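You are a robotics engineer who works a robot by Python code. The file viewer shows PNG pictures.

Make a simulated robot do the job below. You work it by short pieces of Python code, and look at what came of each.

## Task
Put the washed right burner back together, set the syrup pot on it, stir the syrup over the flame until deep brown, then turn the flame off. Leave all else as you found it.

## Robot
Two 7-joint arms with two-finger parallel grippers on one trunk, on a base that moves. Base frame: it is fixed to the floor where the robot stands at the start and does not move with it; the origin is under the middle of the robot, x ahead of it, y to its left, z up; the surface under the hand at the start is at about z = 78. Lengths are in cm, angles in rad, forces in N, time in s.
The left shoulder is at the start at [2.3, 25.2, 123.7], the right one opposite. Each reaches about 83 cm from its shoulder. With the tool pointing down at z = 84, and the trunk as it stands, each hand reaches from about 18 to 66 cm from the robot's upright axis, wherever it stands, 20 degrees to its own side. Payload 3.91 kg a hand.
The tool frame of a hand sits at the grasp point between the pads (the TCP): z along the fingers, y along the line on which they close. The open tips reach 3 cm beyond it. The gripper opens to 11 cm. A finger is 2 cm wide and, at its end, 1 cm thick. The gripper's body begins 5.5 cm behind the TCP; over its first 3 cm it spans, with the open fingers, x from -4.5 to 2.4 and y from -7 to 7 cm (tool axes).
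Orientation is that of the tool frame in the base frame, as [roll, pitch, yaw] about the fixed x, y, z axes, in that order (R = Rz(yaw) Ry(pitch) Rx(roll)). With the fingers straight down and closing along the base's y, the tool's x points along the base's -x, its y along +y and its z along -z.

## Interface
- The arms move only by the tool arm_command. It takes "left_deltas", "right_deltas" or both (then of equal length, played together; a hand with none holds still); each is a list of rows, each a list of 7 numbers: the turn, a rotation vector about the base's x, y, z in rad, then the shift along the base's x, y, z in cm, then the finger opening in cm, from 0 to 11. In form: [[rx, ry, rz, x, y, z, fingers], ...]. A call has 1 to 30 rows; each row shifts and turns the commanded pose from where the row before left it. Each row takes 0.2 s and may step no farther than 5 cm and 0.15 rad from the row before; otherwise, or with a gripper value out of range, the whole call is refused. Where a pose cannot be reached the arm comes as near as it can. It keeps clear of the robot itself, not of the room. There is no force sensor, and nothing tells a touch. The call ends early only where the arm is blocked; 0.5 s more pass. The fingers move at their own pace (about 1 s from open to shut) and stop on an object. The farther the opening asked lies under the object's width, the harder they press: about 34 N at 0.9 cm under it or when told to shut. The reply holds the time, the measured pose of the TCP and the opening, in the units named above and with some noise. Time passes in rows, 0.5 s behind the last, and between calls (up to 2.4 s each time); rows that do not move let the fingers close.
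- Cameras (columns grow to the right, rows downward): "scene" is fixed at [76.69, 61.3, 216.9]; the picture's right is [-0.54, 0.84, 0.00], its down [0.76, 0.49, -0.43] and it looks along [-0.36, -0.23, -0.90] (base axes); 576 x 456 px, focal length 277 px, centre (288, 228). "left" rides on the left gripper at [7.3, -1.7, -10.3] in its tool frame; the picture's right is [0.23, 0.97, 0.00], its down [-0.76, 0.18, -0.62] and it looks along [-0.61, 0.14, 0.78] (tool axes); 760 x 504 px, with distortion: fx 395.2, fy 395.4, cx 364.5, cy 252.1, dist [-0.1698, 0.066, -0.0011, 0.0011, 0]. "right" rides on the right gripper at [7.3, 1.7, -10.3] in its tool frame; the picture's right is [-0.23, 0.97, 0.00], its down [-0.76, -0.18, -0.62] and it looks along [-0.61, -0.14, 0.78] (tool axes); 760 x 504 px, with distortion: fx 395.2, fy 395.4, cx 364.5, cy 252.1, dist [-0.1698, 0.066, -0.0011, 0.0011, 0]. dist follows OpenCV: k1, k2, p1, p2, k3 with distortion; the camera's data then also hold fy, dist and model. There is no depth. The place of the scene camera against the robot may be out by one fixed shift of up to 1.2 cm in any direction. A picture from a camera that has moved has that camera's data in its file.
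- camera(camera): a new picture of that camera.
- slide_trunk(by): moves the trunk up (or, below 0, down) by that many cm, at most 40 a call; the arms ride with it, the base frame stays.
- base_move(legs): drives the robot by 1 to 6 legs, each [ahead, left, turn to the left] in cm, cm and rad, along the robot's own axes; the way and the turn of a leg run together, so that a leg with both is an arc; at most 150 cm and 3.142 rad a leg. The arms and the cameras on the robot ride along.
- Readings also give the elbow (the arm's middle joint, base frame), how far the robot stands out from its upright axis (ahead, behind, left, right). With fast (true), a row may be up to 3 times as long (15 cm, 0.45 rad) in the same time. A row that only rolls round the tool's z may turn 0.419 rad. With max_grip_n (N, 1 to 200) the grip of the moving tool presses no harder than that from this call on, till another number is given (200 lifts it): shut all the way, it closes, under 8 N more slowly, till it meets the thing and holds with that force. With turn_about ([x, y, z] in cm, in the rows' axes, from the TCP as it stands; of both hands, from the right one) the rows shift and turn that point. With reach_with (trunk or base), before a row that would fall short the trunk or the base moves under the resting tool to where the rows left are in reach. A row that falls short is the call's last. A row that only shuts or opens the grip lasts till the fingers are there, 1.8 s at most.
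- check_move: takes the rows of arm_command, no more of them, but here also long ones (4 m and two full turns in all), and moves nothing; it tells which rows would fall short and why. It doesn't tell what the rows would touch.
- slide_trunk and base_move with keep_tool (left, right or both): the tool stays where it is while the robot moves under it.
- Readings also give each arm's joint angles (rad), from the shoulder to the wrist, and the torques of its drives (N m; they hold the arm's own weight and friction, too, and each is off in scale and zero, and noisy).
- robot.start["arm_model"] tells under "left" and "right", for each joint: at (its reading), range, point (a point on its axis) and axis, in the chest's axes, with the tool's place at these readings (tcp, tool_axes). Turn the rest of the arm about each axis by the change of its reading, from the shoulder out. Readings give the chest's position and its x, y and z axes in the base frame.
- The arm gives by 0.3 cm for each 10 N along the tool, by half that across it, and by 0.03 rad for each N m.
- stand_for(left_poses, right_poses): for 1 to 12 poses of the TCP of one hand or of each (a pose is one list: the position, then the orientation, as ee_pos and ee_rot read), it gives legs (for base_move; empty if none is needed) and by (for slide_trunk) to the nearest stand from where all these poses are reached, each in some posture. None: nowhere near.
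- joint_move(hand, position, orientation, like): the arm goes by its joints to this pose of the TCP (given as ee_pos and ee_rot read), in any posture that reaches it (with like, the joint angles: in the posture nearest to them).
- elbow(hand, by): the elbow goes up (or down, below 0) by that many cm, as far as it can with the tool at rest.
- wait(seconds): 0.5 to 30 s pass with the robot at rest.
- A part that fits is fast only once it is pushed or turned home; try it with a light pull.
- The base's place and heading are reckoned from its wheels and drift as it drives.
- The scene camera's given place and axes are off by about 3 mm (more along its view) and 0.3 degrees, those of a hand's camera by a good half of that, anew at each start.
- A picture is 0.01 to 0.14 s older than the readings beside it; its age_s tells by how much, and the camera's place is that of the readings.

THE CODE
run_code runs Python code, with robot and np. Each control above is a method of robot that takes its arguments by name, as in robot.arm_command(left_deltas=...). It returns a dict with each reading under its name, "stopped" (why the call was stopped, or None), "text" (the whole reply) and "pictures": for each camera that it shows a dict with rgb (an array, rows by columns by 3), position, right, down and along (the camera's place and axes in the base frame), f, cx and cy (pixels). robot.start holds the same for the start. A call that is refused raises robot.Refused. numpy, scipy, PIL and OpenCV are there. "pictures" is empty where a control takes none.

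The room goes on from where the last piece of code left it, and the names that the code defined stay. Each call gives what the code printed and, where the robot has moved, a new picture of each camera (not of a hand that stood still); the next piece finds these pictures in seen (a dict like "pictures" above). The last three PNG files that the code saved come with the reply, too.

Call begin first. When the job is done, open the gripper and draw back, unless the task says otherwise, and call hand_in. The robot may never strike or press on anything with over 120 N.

Request:
begin()

```text
The code runs in /workdir/runs/start0.
t: 0.0
left_ee_pos: [49.09, 37.12, 102.33]
left_ee_rot: [-3.14, 0.0, -3.14]
left_gripper_width: 11.01
left_joint angles: [1.676, 1.026, -1.475, 1.632, -1.634, 1.567, -2.538]
left_joint torques: [15.65, 1.91, 8.23, -0.37, -0.1, 0.09, -0.02]
left_elbow: [21.99, 52.09, 121.61]
right_ee_pos: [29.07, -39.14, 100.77]
right_ee_rot: [3.141, 0.001, 3.139]
right_gripper_width: 11.01
right_joint angles: [0.063, 1.513, 0.045, 2.349, 1.449, -1.527, 0.775]
right_joint torques: [7.06, 11.69, 6.82, 0.97, 0.0, -0.04, 0.08]
right_elbow: [4.94, -58.6, 121.62]
trunk travel left (down, up): [-49.0, 2.4]
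robot x, y, heading: [-0.07, 0.31, -0.0]
stands out: [54.2, 28.0, 59.0, 65.5]
chest position: [0.49, -0.06, 124.14]
chest axes: [[0.9744, 0.0, -0.2247], [0.0, 1.0, 0.0], [0.2247, 0.0, 0.9744]]
at 0 s; pictures: scene, right, left
```

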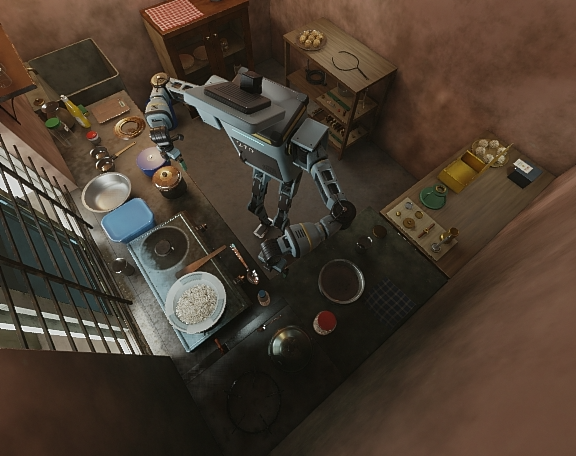

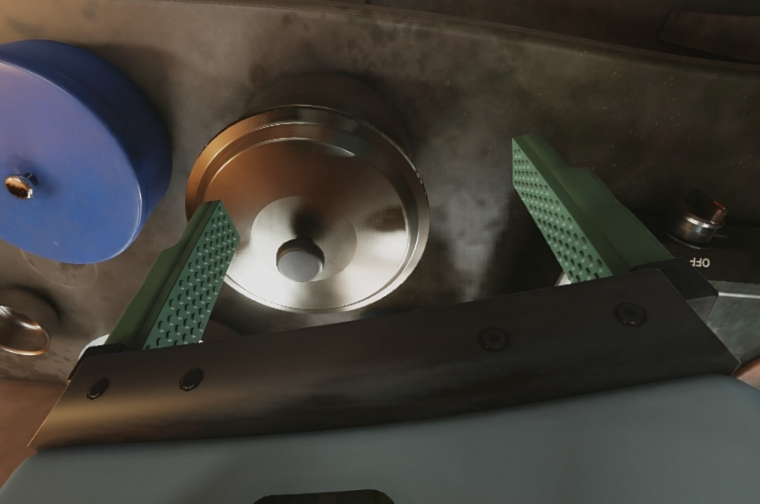

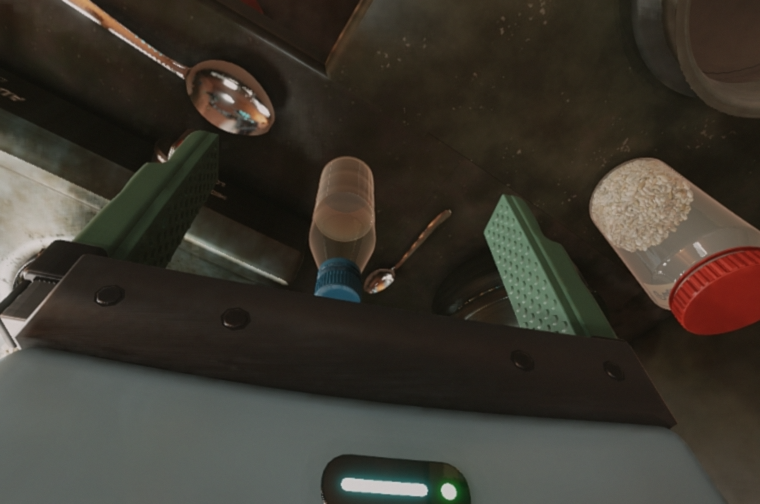

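```python
from PIL import Image
import cv2, json
S=robot.start
print(S.keys())
for k,v in S['pictures'].items():
    print(k,{a:b for a,b in v.items() if a!='rgb'})
print(S['arm_model'])
im=Image.fromarray(S['pictures']['scene']['rgb'])
im.crop((60,150,330,400)).resize((1080,1000),Image.LANCZOS).save('a.png')
im.crop((10,20,220,230)).resize((1050,1050),Image.LANCZOS).save('b.png')
im.crop((220,150,480,450)).resize((1040,1200),Image.LANCZOS).save('c.png')
```

```text
dict_keys(['stopped', 'text', 't', 'left_ee_pos', 'left_ee_rot', 'left_gripper_width', 'left_joint angles', 'left_joint torques', 'left_elbow', 'right_ee_pos', 'right_ee_rot', 'right_gripper_width', 'right_joint angles', 'right_joint torques', 'right_elbow', 'trunk travel left (down, up)', 'robot x, y, heading', 'stands out', 'chest position', 'chest axes', 'pictures', 'arm_model'])
scene {'position': array([ 76.69,  61.3 , 216.9 ]), 'right': array([-0.5416,  0.8406,  0.    ]), 'down': array([ 0.7577,  0.4882, -0.4331]), 'along': array([-0.3641, -0.2345, -0.9014]), 'f': 277.2, 'cx': 288.0, 'cy': 228.0, 'age_s': 0.123}
right {'position': array([ 21.97, -37.27, 111.04]), 'right': array([0.23  , 0.9732, 0.0018]), 'down': array([ 0.7601, -0.1808,  0.6241]), 'along': array([ 0.6076, -0.1422, -0.7814]), 'f': 395.2, 'cx': 364.5, 'cy': 252.1, 'fy': 395.4, 'dist': array([-0.1698,  0.066 , -0.0011,  0.0011,  0.    ]), 'model': 'radial', 'age_s': 0.106}
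left {'position': array([ 41.72,  35.57, 112.77]), 'right': array([-0.2274,  0.9738,  0.0018]), 'down': array([0.7606, 0.1765, 0.6247]), 'along': array([ 0.6081,  0.1434, -0.7808]), 'f': 395.2, 'cx': 364.5, 'cy': 252.1, 'fy': 395.4, 'dist': array([-0.1698,  0.066 , -0.0011,  0.0011,  0.    ]), 'model': 'radial', 'age_s': 0.103}
{'left': {'at': [1.67587, 1.02608, -1.4748, 1.63188, -1.63415, 1.56643, -2.53736], 'range': [[-1.15192, 2.96706], [-0.40143, 2.56563], [-2.56563, 2.56563], [0.03491, 2.51327], [-2.86234, 2.86234], [-2.00713, 2.00713], [-3.00197, 3.00197]], 'point': [[2.0, 18.2, 0.0], [2.0, 25.2, 0.0], [7.15, 33.74, 0.54], [21.66, 52.12, 2.36], [31.26, 49.01, 4.34], [48.04, 37.16, 8.12], [49.28, 37.16, 2.76]], 'axis': [[0.0, -1.0, 0.0], [-0.1049, 0.0, 0.9945], [-0.5153, -0.8553, -0.0543], [0.186, -0.0497, -0.9813], [-0.8036, 0.567, -0.181], [0.5525, 0.8237, 0.1274], [-0.2248, 0.0, 0.9744]], 'slides': [False, False, False, False, False, False, False], 'tcp': [52.31, 37.16, -10.39], 'tool_axes': [[-0.9744, -0.0013, -0.2248], [-0.0013, 1.0, -0.0003], [0.2248, 0.0, -0.9744]]}, 'right': {'at': [0.06318, 1.51407, 0.0459, 2.34852, 1.44793, -1.52664, 0.77562], 'range': [[-1.15192, 2.96706], [-0.40143, 2.56563], [-2.56563, 2.56563], [0.03491, 2.51327], [-2.86234, 2.86234], [-2.00713, 2.00713], [-3.00197, 3.00197]], 'point': [[2.0, -18.2, 0.0], [2.0, -25.2, 0.0], [2.04, -35.17, -0.57], [5.1, -58.43, -1.56], [14.14, -53.71, -0.3], [28.88, -39.11, 2.15], [30.12, -39.11, -3.21]], 'axis': [[0.0, -1.0, 0.0], [-0.998, 0.0, -0.0632], [0.0036, -0.9984, -0.0566], [-0.1088, -0.0567, 0.9924], [0.7058, 0.6987, 0.1173], [0.6814, -0.7148, 0.1574], [0.2248, -0.0003, -0.9744]], 'slides': [False, False, False, False, False, False, False], 'tcp': [33.15, -39.12, -16.36], 'tool_axes': [[-0.9744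, 0.0011, -0.2248], [0.0011, 1.0, 0.0], [0.2248, -0.0003, -0.9744]]}}
at 0 s; pictures: a.png, b.png, c.png
```

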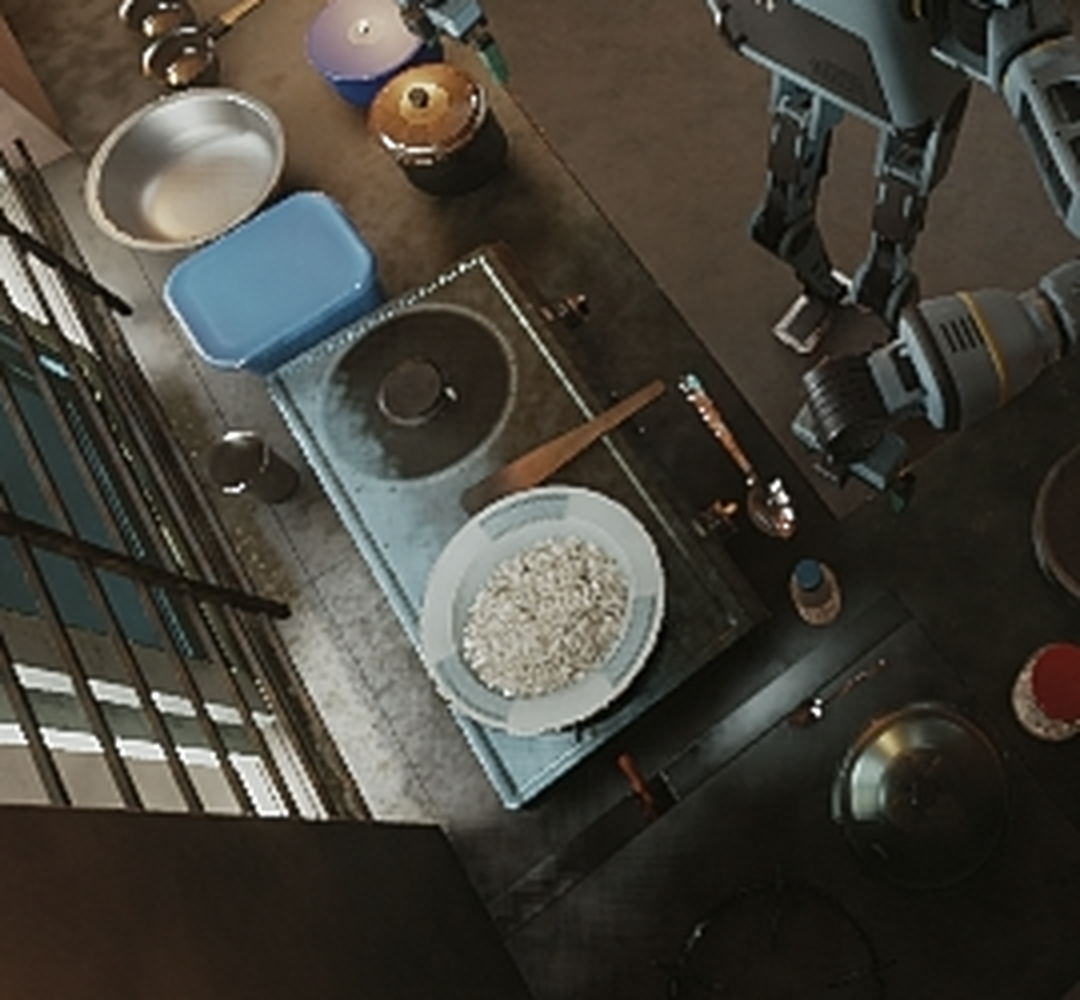

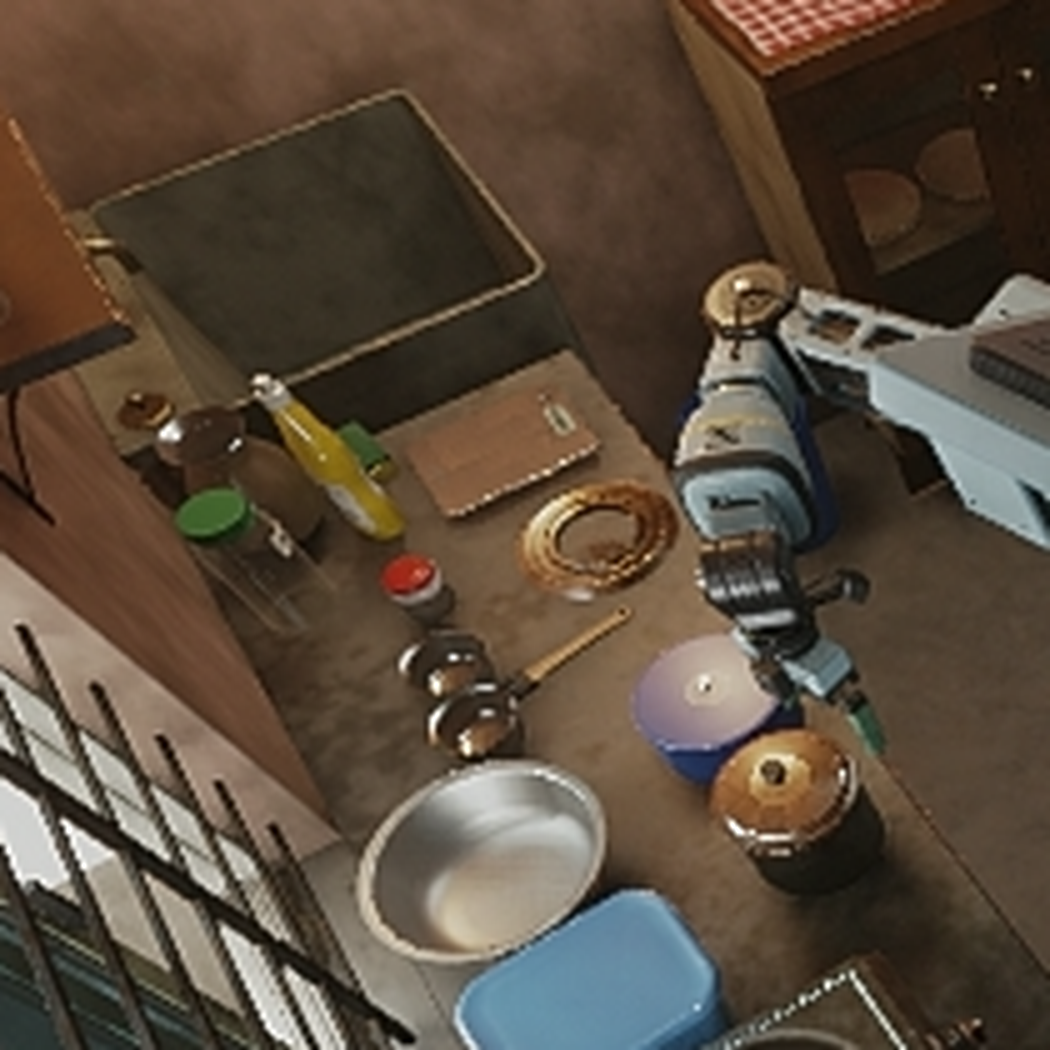

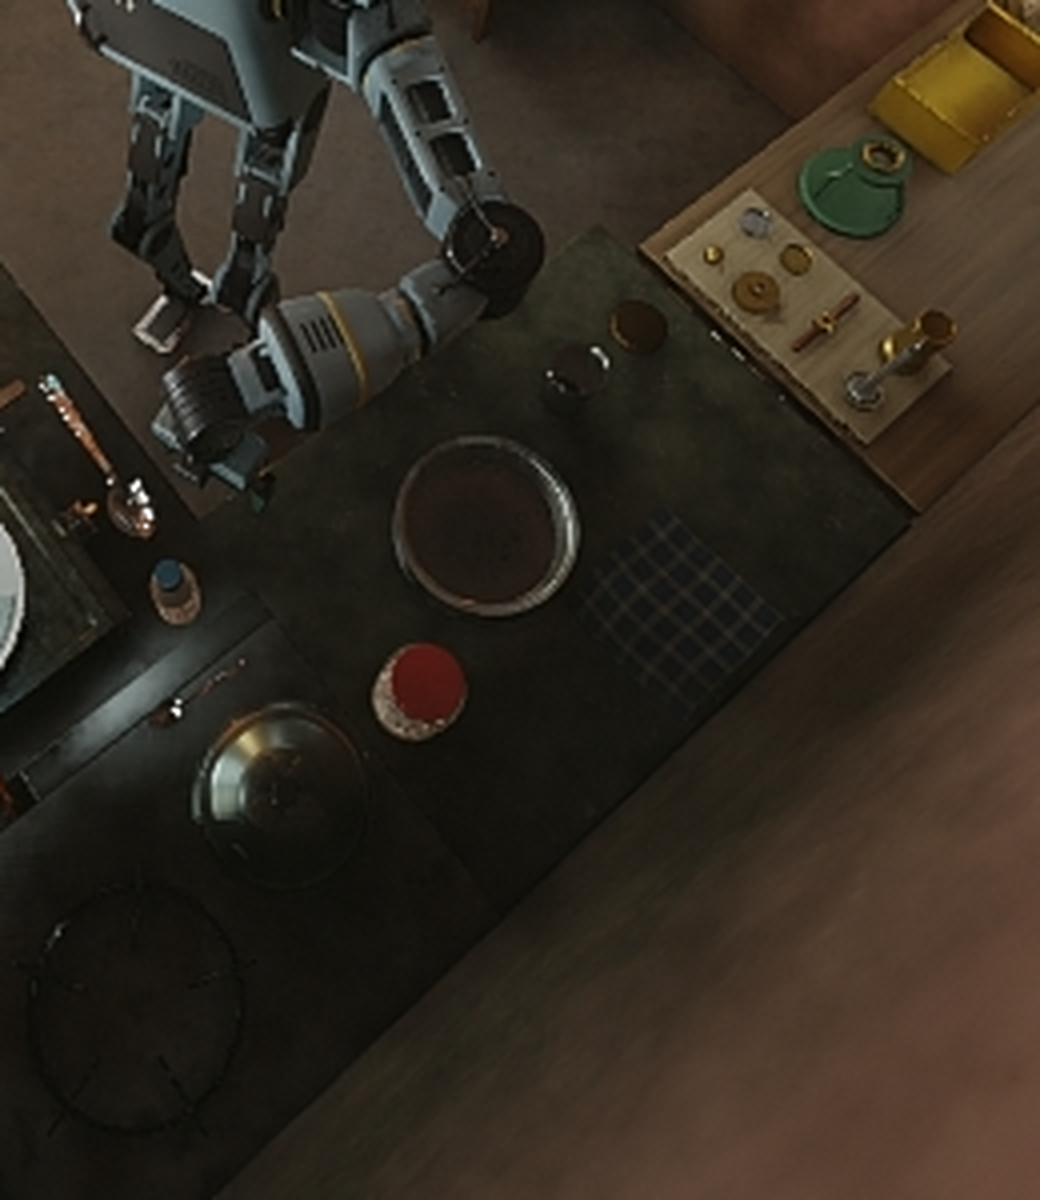

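```python
from scipy.spatial.transform import Rotation as Rot
def ray(p,u,v):
    if 'dist' in p:
        K=np.array([[p['f'],0,p['cx']],[0,p['fy'],p['cy']],[0,0,1]])
        x,y=cv2.undistortPointsIter(np.array([[[u,v]]],float),K,np.array(p['dist']),None,None,(3,100,1e-9))[0,0]
    else:
        x=(u-p['cx'])/p['f'];y=(v-p['cy'])/p['f']
    d=x*np.array(p['right'])+y*np.array(p['down'])+np.array(p['along'])
    return np.array(p['position'],float),d/np.linalg.norm(d)
def onz(p,u,v,z):
    o,d=ray(p,u,v); return o+d*(z-o[2])/d[2]
def proj(p,P):
    P=np.atleast_2d(np.array(P,float))-np.array(p['position'])
    c=np.stack([P@p['right'],P@p['down'],P@p['along']],1)
    K=np.array([[p['f'],0,p['cx']],[0,p.get('fy',p['f']),p['cy']],[0,0,1]])
    uv,_=cv2.projectPoints(c,np.zeros(3),np.zeros(3),K,np.array(p.get('dist',np.zeros(5)),float))
    return uv[:,0]
def tri(*obs):
    A=np.zeros((3,3));b=np.zeros(3);rs=[]
    for p,u,v in obs:
        o,d=ray(p,u,v);M=np.eye(3)-np.outer(d,d);A+=M;b+=M@o;rs.append((o,M))
    X=np.linalg.solve(A,b)
    return X.round(2),[round(float(np.linalg.norm(M@(X-o))),2) for o,M in rs]
np.set_printoptions(precision=2,suppress=True,linewidth=150)
sc=S['pictures']['scene']; sc0=sc
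for n,(u,v,z) in dict(burner=(163,248,88),plate=(195,302,95),support=(254,402,80),pot=(341,281,86),disc=(380,231,80),cup=(364,243,84),ring=(130,127,80),spat_h=(225,247,88),spat_b=(179,274,88),knobR=(202,227,84),knobL=(240,279,84),bowl=(290,348,82),cloth=(390,302,78),jar=(326,321,90),red=(219,346,82),edge1=(270,280,78),edge2=(371,207,78),edge3=(125,91,78),edge4=(448,279,78),stoveFL=(252,305,88),stoveBL=(188,351,88),stoveBR=(127,243,88),stoveFR=(182,212,88),spoon=(232,246,79)).items():
    print(n,onz(sc,u,v,z))
def gam(rgb,g=0.55):
    return (255*(rgb/255.)**g).astype(np.uint8)
Image.fromarray(gam(sc['rgb'])).crop((150,170,470,456)).resize((1280,1144),Image.LANCZOS).save('a.png')
Image.fromarray(gam(sc['rgb'],0.7)).crop((260,0,576,260)).resize((1264,1040),Image.LANCZOS).save('b.png')
```

```text
burner [ 67.68 -18.63  88.  ]
plate [79.07 15.01 95.  ]
support [97.45 57.66 80.  ]
pot [33.76 63.9  86.  ]
disc [-4.24 68.82 80.  ]
cup [ 8.92 64.52 84.  ]
ring [  15.66 -102.83   80.  ]
spat_h [50.51  7.02 88.  ]
spat_b [73.33 -2.8  88.  ]
knobR [ 47.33 -12.11  84.  ]
knobL [58.96 21.98 84.  ]
bowl [71.73 59.18 82.  ]
cloth [27.37 89.32 78.  ]
jar [54.37 66.7  90.  ]
red [88.28 31.99 82.  ]
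edge1 [50.29 33.38 78.  ]
edge2 [-16.65  58.14  78.  ]
edge3 [  -8.2  -134.73   78.  ]
edge4 [  0.62 109.51  78.  ]
stoveFL [66.18 35.05 88.  ]
stoveBL [96.43 23.45 88.  ]
stoveBR [ 75.5  -35.75  88.  ]
stoveFR [ 47.17 -24.61  88.  ]
spoon [46.21  6.02 79.  ]
at 0 s; pictures: a.png, b.png
```

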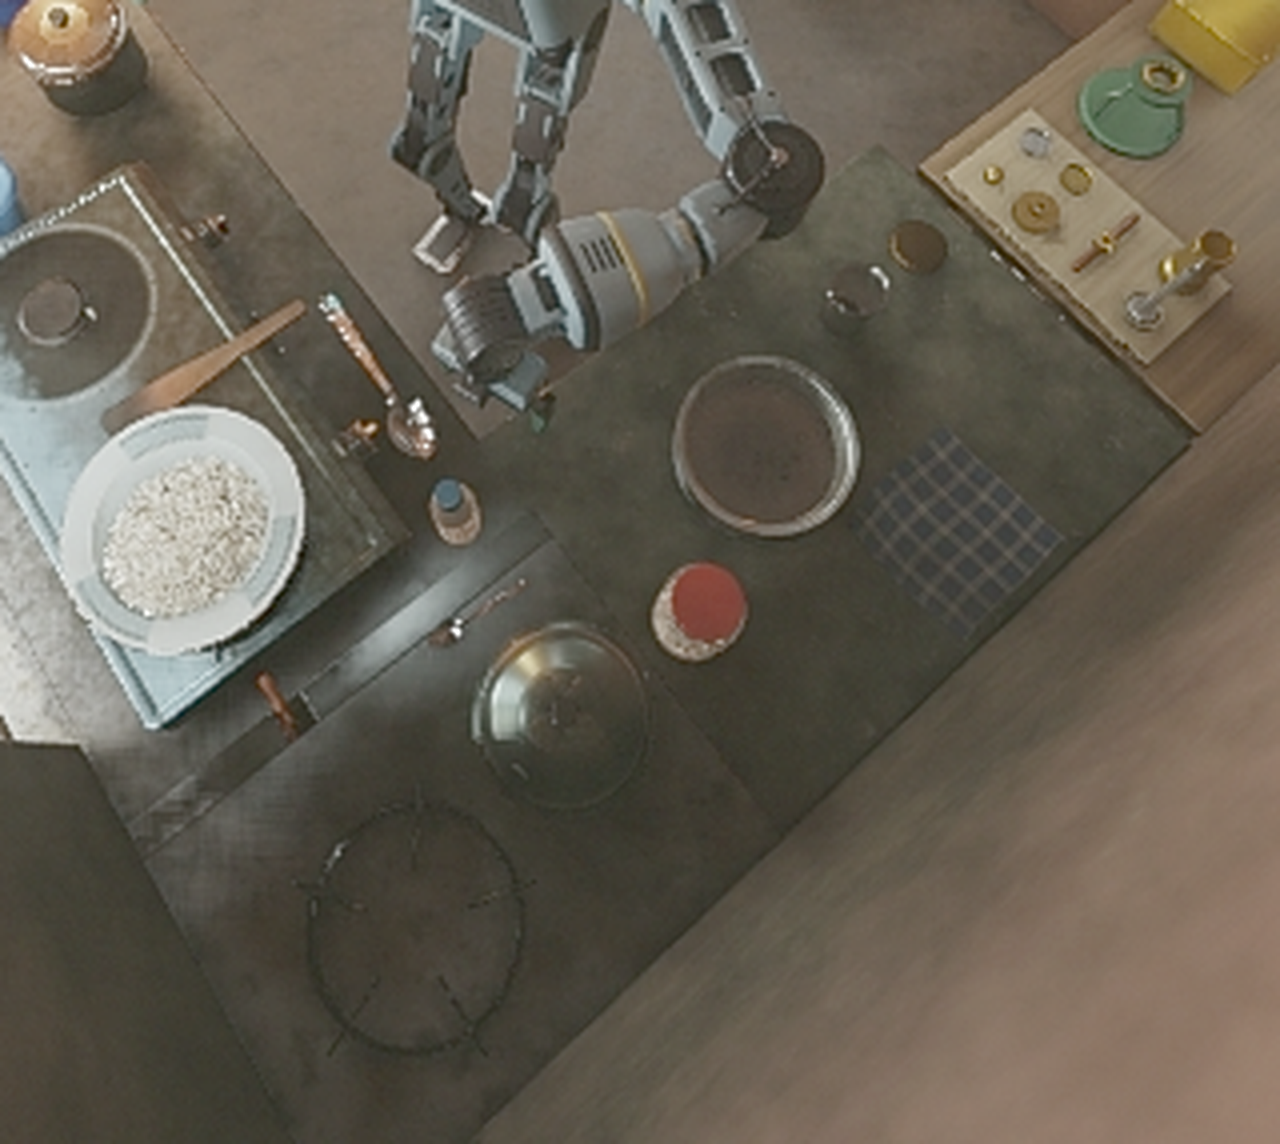

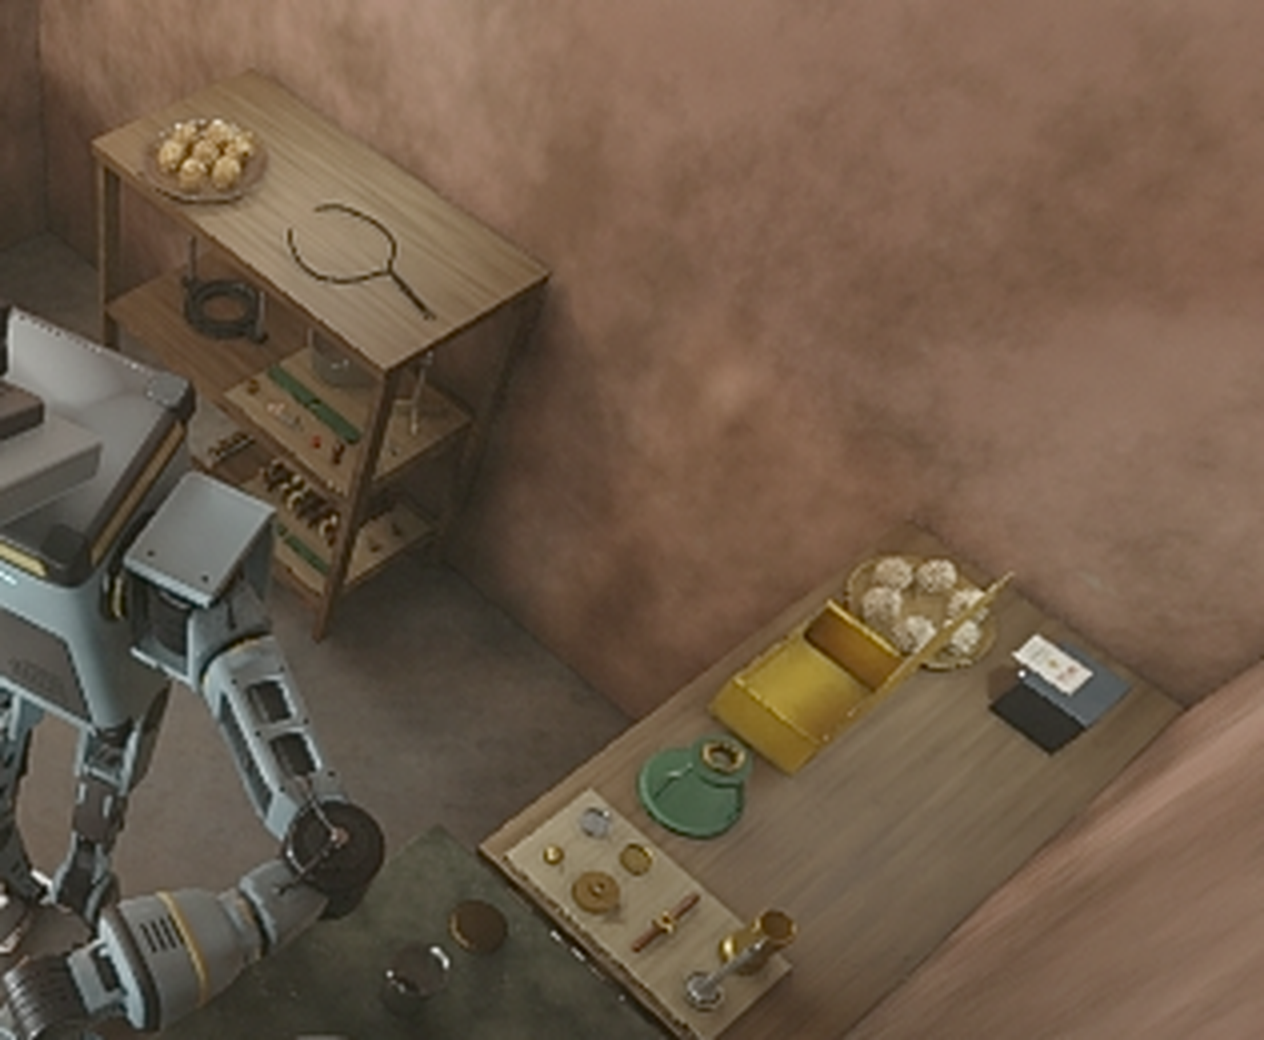

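```python
ST=dict(S)
def upd(r):
    global ST
    for k,v in r.items():
        if k not in('pictures',): ST[k]=v
    if r.get('stopped'): print('STOPPED:',r['stopped'])
    return r
def pos(h): return np.array(ST[h+'_ee_pos'],float)
def rot(h): return Rot.from_euler('xyz',ST[h+'_ee_rot'])
GR={'left':11.0,'right':11.0}
def Rd(yaw=0,tilt=0,roll=0):
    # fingers down; yaw (deg) about base z; tilt>0: fingers point forward (away from the camera side); roll about the horizontal forward axis
    return Rot.from_euler('z',yaw,degrees=True)*Rot.from_euler('x',roll,degrees=True)*Rot.from_euler('y',-tilt,degrees=True)*Rot.from_matrix(np.diag([-1,1,-1.]))
def rows_to(p0,R0,p1,R1,g,step=3.0,rstep=0.12,nmin=1):
    dp=np.array(p1,float)-p0; rv=(R1*R0.inv()).as_rotvec()
    n=max(nmin,int(np.ceil(np.linalg.norm(dp)/step)),int(np.ceil(np.linalg.norm(rv)/rstep)))
    return [list(rv/n)+list(dp/n)+[g] for i in range(n)]
def play(h,rows,**kw):
    r=None
    for i in range(0,len(rows),30):
        r=upd(robot.arm_command(**{h+'_deltas':[[float(x) for x in q] for q in rows[i:i+30]]},**kw))
        if r.get('stopped'): break
    return r
def go(h,p=None,R=None,g=None,step=3.0,rstep=0.12,nmin=1,show=True,**kw):
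    if g is not None: GR[h]=g
    p=pos(h) if p is None else np.array(p,float); R=rot(h) if R is None else R
    r=play(h,rows_to(pos(h),rot(h),p,R,GR[h],step,rstep,nmin),**kw)
    if show: print(h,'at',pos(h),'err',pos(h)-p,'rot err %.3f'%(rot(h)*R.inv()).magnitude(),'w',ST[h+'_gripper_width'],'t',ST['t'])
    return r
def chk(h,p,R=None):
    R=rot(h) if R is None else R
    r=robot.check_move(**{h+'_deltas':[[float(x) for x in q] for q in rows_to(pos(h),rot(h),p,R,GR[h],4.9,0.149)][:30]})
    print(r['text']); return r
def cam(c):
    r=robot.camera(camera=c); upd(r); return r['pictures'][c]
def save(p,name,box=None,s=1,g=0.7):
    im=Image.fromarray(gam(p['rgb'],g))
    if box: im=im.crop(box)
    im.resize((int(im.width*s),int(im.height*s)),Image.LANCZOS).save(name)
def status():
    for k in ST:
        if k not in('text','arm_model','pictures','stopped'): print(k,ST[k])
go('right',[32,-35,115],Rd(0,0))
go('right',[48,-15,115],Rd(-19,0))
go('left',[45,40,115],Rd(0,0))
print(ST['text'])
```

```text
right at [ 32.03 -34.89 115.02] err [0.03 0.11 0.02] rot err 0.003 w 11.01 t 2.0
right at [ 47.63 -15.14 114.91] err [-0.37 -0.14 -0.09] rot err 0.004 w 11.01 t 6.2
left at [ 44.84  40.14 114.81] err [-0.16  0.14 -0.19] rot err 0.002 w 11.01 t 7.7
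t: 7.7
left_ee_pos: [44.84, 40.14, 114.81]
left_ee_rot: [-3.14, 0.0, -3.14]
left_gripper_width: 11.01
left_joint angles: [1.859, 1.14, -1.342, 1.726, -1.501, 1.845, -2.543]
left_joint torques: [14.09, 0.5, 8.28, -0.87, -0.03, 0.26, -0.08]
left_elbow: [18.93, 54.14, 125.71]
right_ee_pos: [47.77, -15.22, 114.8]
right_ee_rot: [3.139, -0.002, 2.813]
right_gripper_width: 11.01
right_joint angles: [-1.152, 2.559, 1.613, 1.67, 1.747, -1.696, 1.428]
right_joint torques: [18.67, 0.07, 8.47, -0.49, 0.15, -0.18, 0.03]
right_elbow: [31.13, -40.75, 129.5]
left joints allow a turn about the tool's z of: [0.349, -5.411]
trunk travel left (down, up): [-49.0, 2.4]
robot x, y, heading: [-0.07, 0.31, -0.0]
stands out: [52.6, 28.0, 61.3, 47.7]
chest position: [0.46, -0.01, 124.19]
chest axes: [[0.9741, 0.0, -0.2263], [0.0, 1.0, 0.0], [0.2263, 0.0, 0.9741]]
at 8 s; pictures: scene, right, left
```

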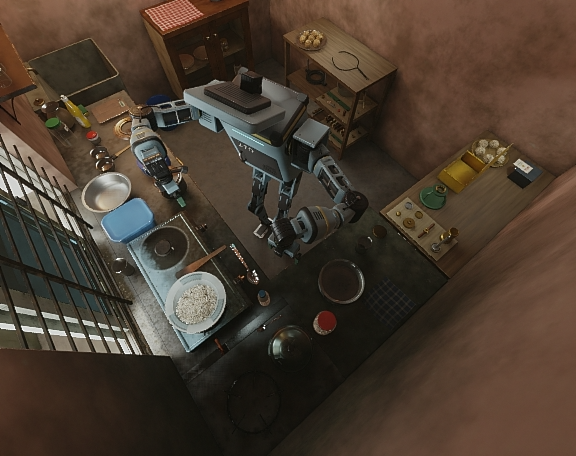

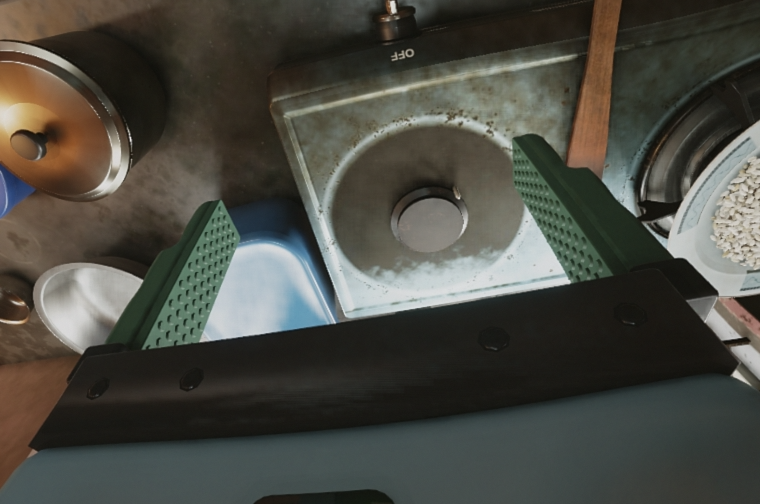

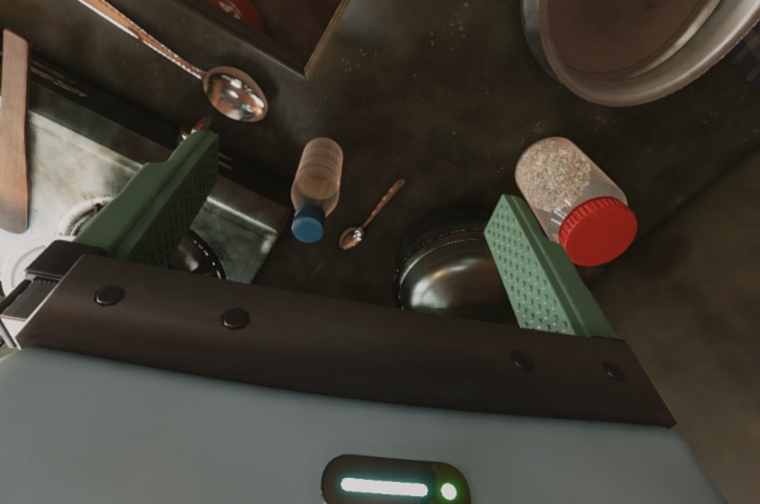

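```python
pR1=seen['right']; pL1=seen['left']
save(pR1,'a.png',(250,0,760,330),2.4)
from scipy.optimize import least_squares
AM=S['arm_model']
def chest():
    return np.array(ST['chest position'],float), np.array(ST['chest axes'],float).T
def fk_c(h,q):
    m=AM[h]; Rm=np.eye(3); t=np.zeros(3); pts=[]
    for i in range(7):
        a=np.array(m['axis'][i]); a=a/np.linalg.norm(a); p=np.array(m['point'][i])
        pts.append(Rm@p+t)
        Ri=Rot.from_rotvec(a*(q[i]-m['at'][i])).as_matrix()
        t=Rm@(p-Ri@p)+t; Rm=Rm@Ri
    return Rm@np.array(m['tcp'])+t, Rm@np.array(m['tool_axes']).T, np.array(pts)
def fk(h,q,ch=None):
    c,A=ch or chest(); p,Rm,pts=fk_c(h,q)
    return c+A@p, A@Rm, c+pts@A.T
for h in('left','right'):
    p,Rm,pts=fk(h,ST[h+'_joint angles']); print(p,pos(h),(Rot.from_matrix(Rm)*rot(h).inv()).magnitude(),pts[3])
def ik(h,p,R,q0=None,ch=None,w=0.3):
    rg=np.array(AM[h]['range']); mid=rg.mean(1); half=(rg[:,1]-rg[:,0])/2
    q0=np.array(ST[h+'_joint angles'] if q0 is None else q0,float)
    def f(q):
        P,Rm,_=fk(h,q,ch)
        return np.r_[P-p,30*(Rot.from_matrix(Rm)*R.inv()).as_rotvec(),w*((q-mid)/half)**3]
    s=least_squares(f,np.clip(q0,rg[:,0]+.02,rg[:,1]-.02),bounds=(rg[:,0]+.01,rg[:,1]-.01),max_nfev=60)
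    return s.x,np.linalg.norm(f(s.x)[:6]),np.min(np.minimum(s.x-rg[:,0],rg[:,1]-s.x))
def ikall(h,p,R,ch=None,n=10):
    rg=np.array(AM[h]['range']); out=[]; rng=np.random.default_rng(0)
    for i in range(n):
        q,e,m=ik(h,np.array(p,float),R,rng.uniform(rg[:,0],rg[:,1]),ch)
        if e<0.3 and not any(np.abs(q-o[0]).max()<0.2 for o in out): out.append((q,e,m))
    for q,e,m in out: print(q,'margin %.2f'%m,'elbow',fk(h,q,ch)[2][3])
    return out
ikall('right',[48,-15,115],Rd(-19,0))
print(); ikall('right',[48,-15,100],Rd(-19,0))
print(); _=ikall('left',[45,40,100],Rd(0,0))
```

```text
[ 44.98  40.05 114.98] [ 44.84  40.14 114.81] 0.002610660645270455 [ 18.89  54.21 125.4 ]
[ 47.65 -15.16 114.92] [ 47.77 -15.22 114.8 ] 0.003624634072571261 [ 31.28 -41.02 129.43]
[ 2.12  0.57 -1.71  1.65  1.84 -1.58  1.4 ] margin 0.42 elbow [ 30.7  -40.52 132.77]
[ 2.15  0.56 -1.76  1.65 -1.27  1.56 -1.75] margin 0.45 elbow [ 30.49 -40.4  133.59]

[ 1.79  0.58 -1.7   1.69  1.55 -1.44  1.44] margin 0.57 elbow [ 31.85 -40.99 123.04]
[ 1.83  0.58 -1.75  1.69 -1.56  1.4  -1.7 ] margin 0.60 elbow [ 31.94 -40.84 124.13]

[ 2.23 -0.32  2.28  1.76 -1.93 -0.97 -1.19] margin 0.08 elbow [ 32.63  16.97 135.39]
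[-0.73  2.17  0.57  1.76 -1.3   1.06 -2.59] margin 0.40 elbow [ 20.29  51.76 133.28]
[ 1.72  1.17 -1.61  1.76 -1.62  1.47 -2.54] margin 0.46 elbow [ 18.06  54.69 122.36]
[ 1.52  1.16 -1.36  1.76  1.46 -1.55  0.59] margin 0.46 elbow [ 17.82  54.6  120.01]
at 8 s; pictures: a.png
```

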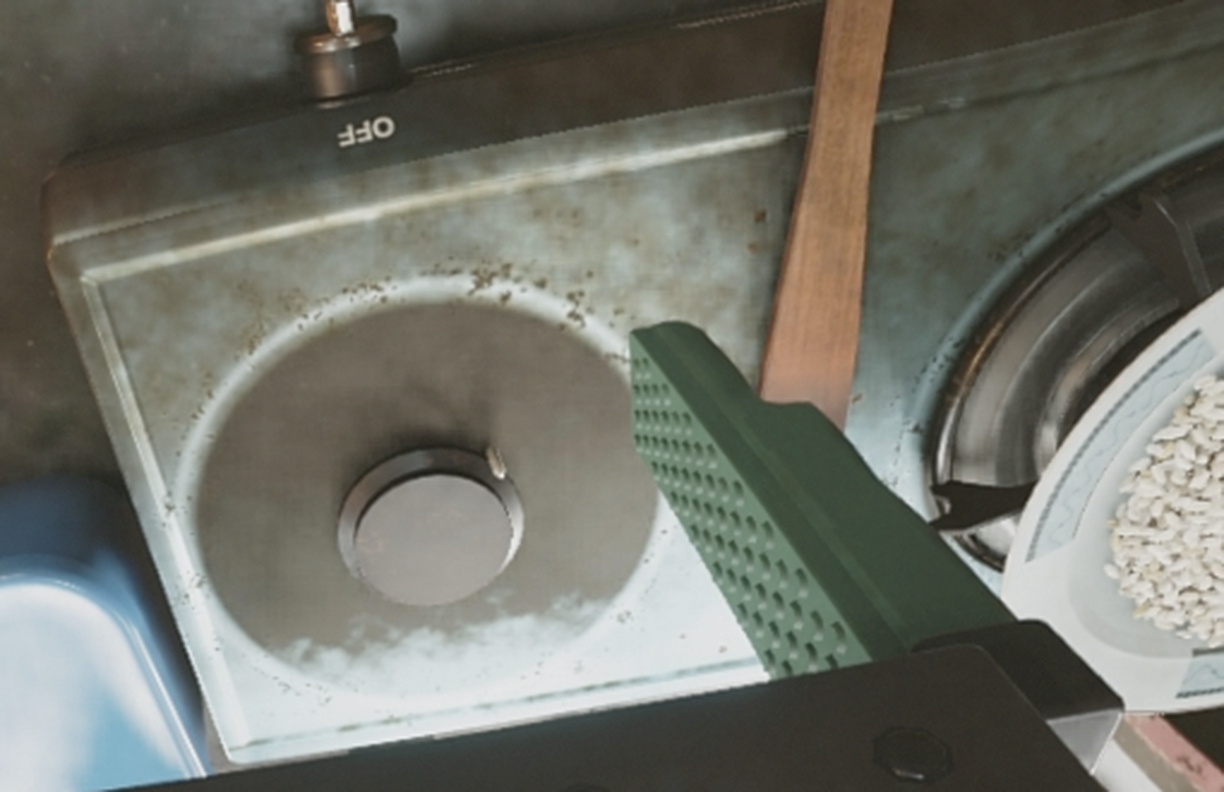

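```python
def jm(h,p,R,like=None):
    kw={} if like is None else {'like':[float(x) for x in like]}
    r=upd(robot.joint_move(hand=h,position=[float(x) for x in p],orientation=[float(x) for x in R.as_euler('xyz')],**kw))
    print(h,'at',pos(h),'q',ST[h+'_joint angles'],'t',ST['t']); return r
go('right',[32,-38,115],Rd(-10,0)); print(ST['right_joint angles'])
jm('right',[45,-20,113],Rd(-19,0),[2.12,0.57,-1.71,1.65,1.84,-1.58,1.4])
```

```text
right at [ 32.13 -37.85 115.2 ] err [0.13 0.15 0.2 ] rot err 0.004 w 11.01 t 10.2
[-0.747, 1.724, 1.286, 2.218, 1.827, -1.765, 0.988]
right at [ 44.98 -20.02 112.88] q [2.073, 0.747, -1.679, 1.834, 1.784, -1.595, 1.408] t 16.7
at 17 s; pictures: scene, right
```

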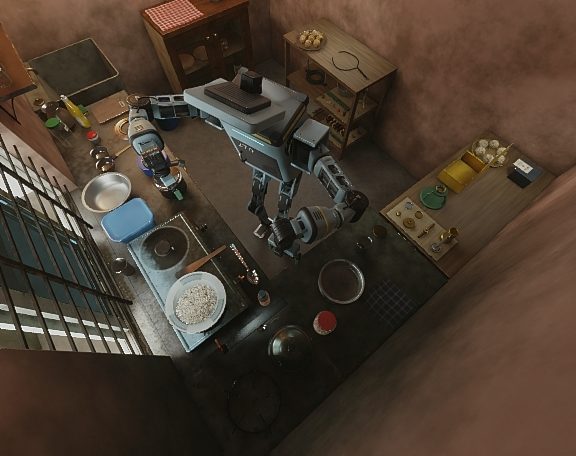

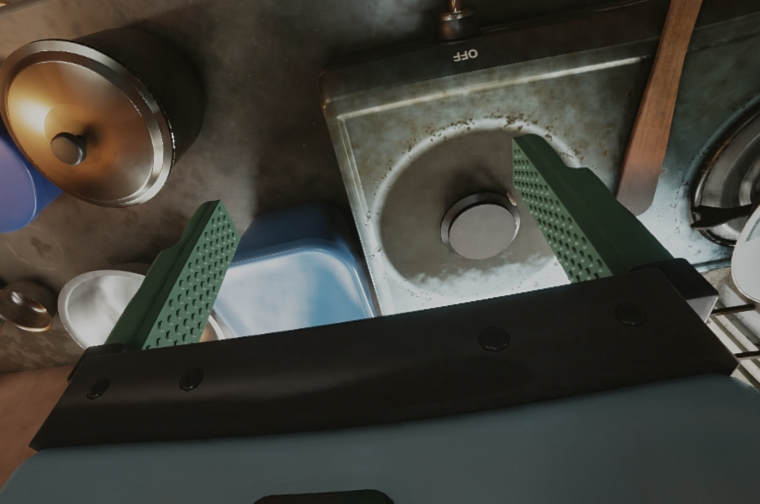

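```python
pR2=seen['right']
go('right',[62,-22,104],Rd(-19,-15)); pR3=cam('right'); save(pR3,'a.png',s=1.6)
go('right',[58,-9,104],Rd(-45,-5)); pR4=cam('right'); save(pR4,'b.png',s=1.6)
```

```text
right at [ 61.86 -21.96 104.42] err [-0.14  0.04  0.42] rot err 0.005 w 11.01 t 18.8
right at [ 57.75  -9.05 103.83] err [-0.25 -0.05 -0.17] rot err 0.002 w 11.01 t 20.6
at 21 s; pictures: scene, right, a.png, b.png
```

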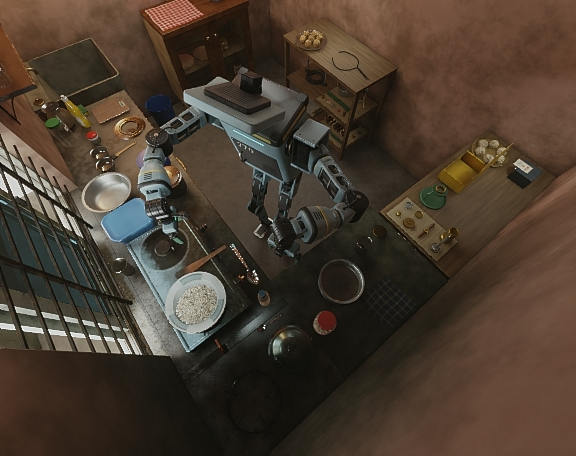

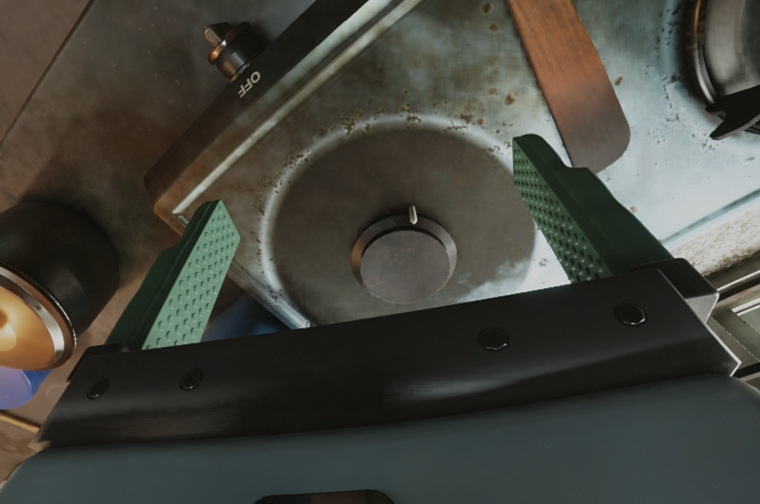

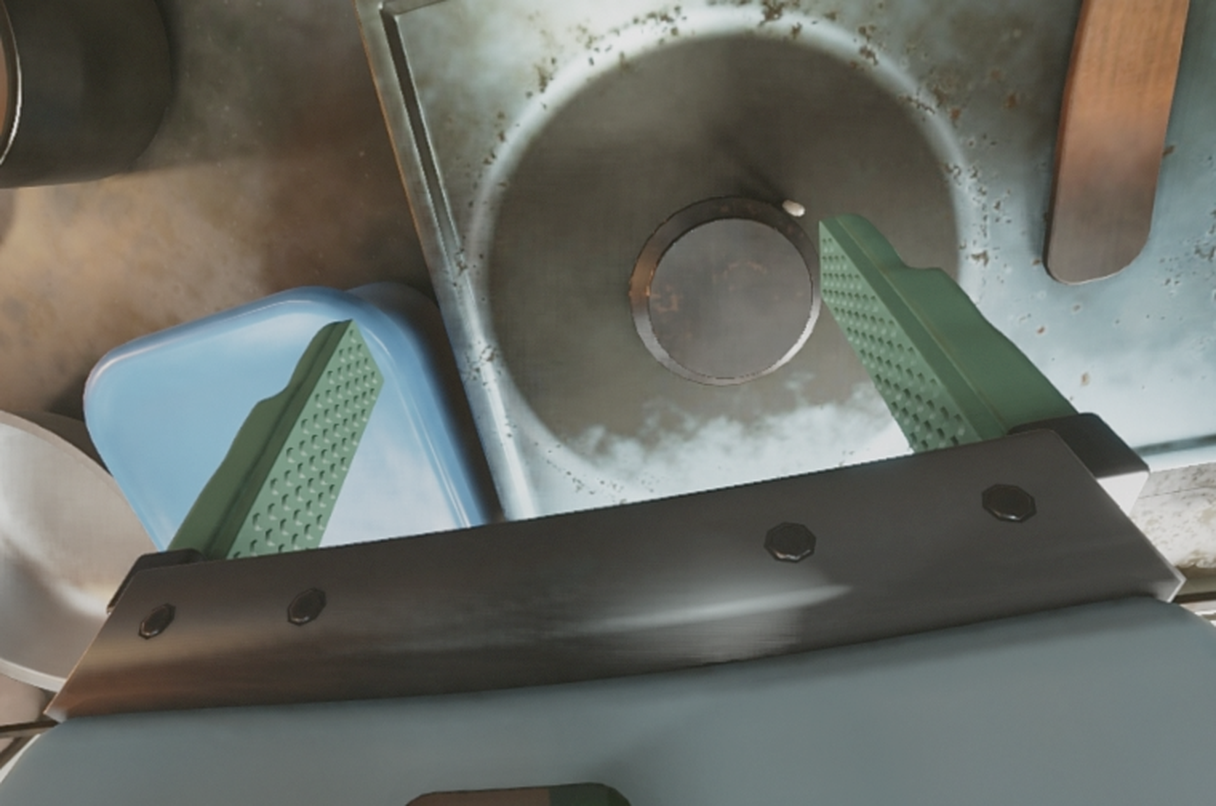

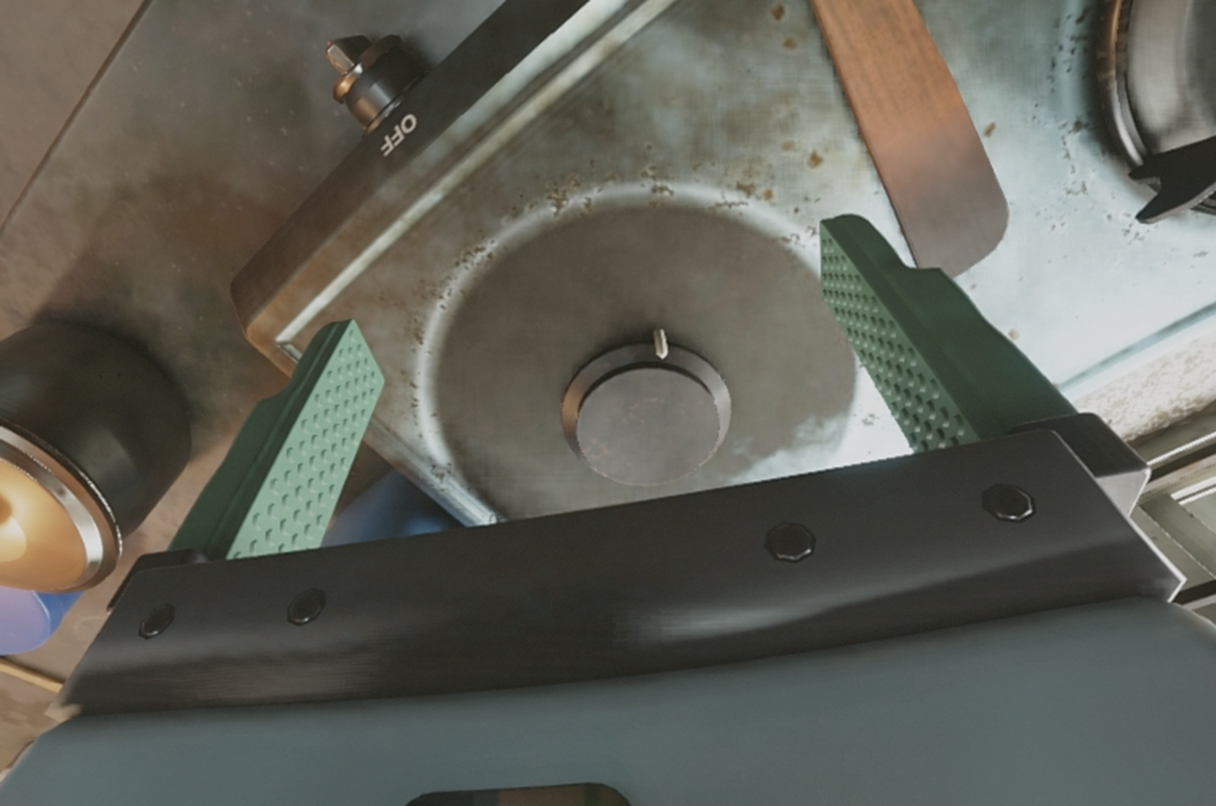

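```python
def fitc(obs,x0):
    # obs: list of (pic, pts, scale, offset)
    R_=[]
    for p,pts,s,off in obs:
        for u,v in pts: R_.append(ray(p,(u+.5)/s-.5+off[0],(v+.5)/s-.5+off[1]))
    def f(x):
        return [np.linalg.norm((o+d*(x[2]-o[2])/d[2])[:2]-x[:2])-x[3] for o,d in R_]
    s=least_squares(f,x0); print('circle',s.x,'rms %.3f'%np.sqrt(np.mean(s.fun**2))); return s.x
def circ(c,r,n=72):
    a=np.linspace(0,2*np.pi,n); return np.c_[c[0]+r*np.cos(a),c[1]+r*np.sin(a),np.full(n,c[2])]
top=fitc([(pR3,[(650,298),(812,295),(732,219),(733,378),(675,240),(790,354)],1.6,(0,0)),(pR4,[(577,425),(720,425),(648,368),(648,486)],1.6,(0,0)),(pR1,[(357,538),(511,535),(433,474),(433,605)],2.4,(250,0))],[67,-18,90,3])
base=fitc([(pR3,[(629,292),(725,196),(725,386),(660,222),(797,357)],1.6,(0,0)),(pR4,[(561,412),(732,410),(640,342)],1.6,(0,0)),(pR1,[(337,528),(523,522),(430,448)],2.4,(250,0))],[67,-18,90,3])
well=fitc([(pR3,[(487,270),(735,35),(958,260),(560,100),(890,95)],1.6,(0,0)),(pR4,[(437,380),(645,205),(855,370),(500,255)],1.6,(0,0)),(pR1,[(197,510),(430,300),(658,490)],2.4,(250,0))],[67,-18,90,9])
print('pin tip',tri((pR3,800/1.6,210/1.6),(pR4,663/1.6,358/1.6),(pR1,250+502/2.4,477/2.4)))
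print('rust',tri((pR3,985/1.6,101/1.6),(pR4,815/1.6,158/1.6)))
print('OFF',tri((pR1,402,54),(pR2,466,55),(pR4,250,84)))
go('right',[45,-20,112],Rd(-19,0))
go('left',[30,50,110],Rd(60,-10)); pL2=cam('left'); save(pL2,'a.png',s=1.6,g=.6)
```

```text
circle [ 67.46 -18.42  87.69   3.79] rms 0.075
circle [ 67.44 -18.42  86.59   4.64] rms 0.053
circle [ 67.44 -18.48  85.94  11.51] rms 0.081
pin tip (array([ 65.12, -14.03,  88.72]), [0.1, 0.08, 0.06])
rust (array([66.19, -3.25, 84.53]), [0.44, 0.44])
OFF (array([ 49.84, -12.15,  85.61]), [0.11, 0.09, 0.09])
right at [ 45.17 -20.03 112.13] err [ 0.17 -0.03  0.13] rot err 0.004 w 11.01 t 22.4
left at [ 30.26  49.86 110.1 ] err [ 0.26 -0.14  0.1 ] rot err 0.006 w 11.01 t 24.6
at 25 s; pictures: scene, right, left, a.png
```

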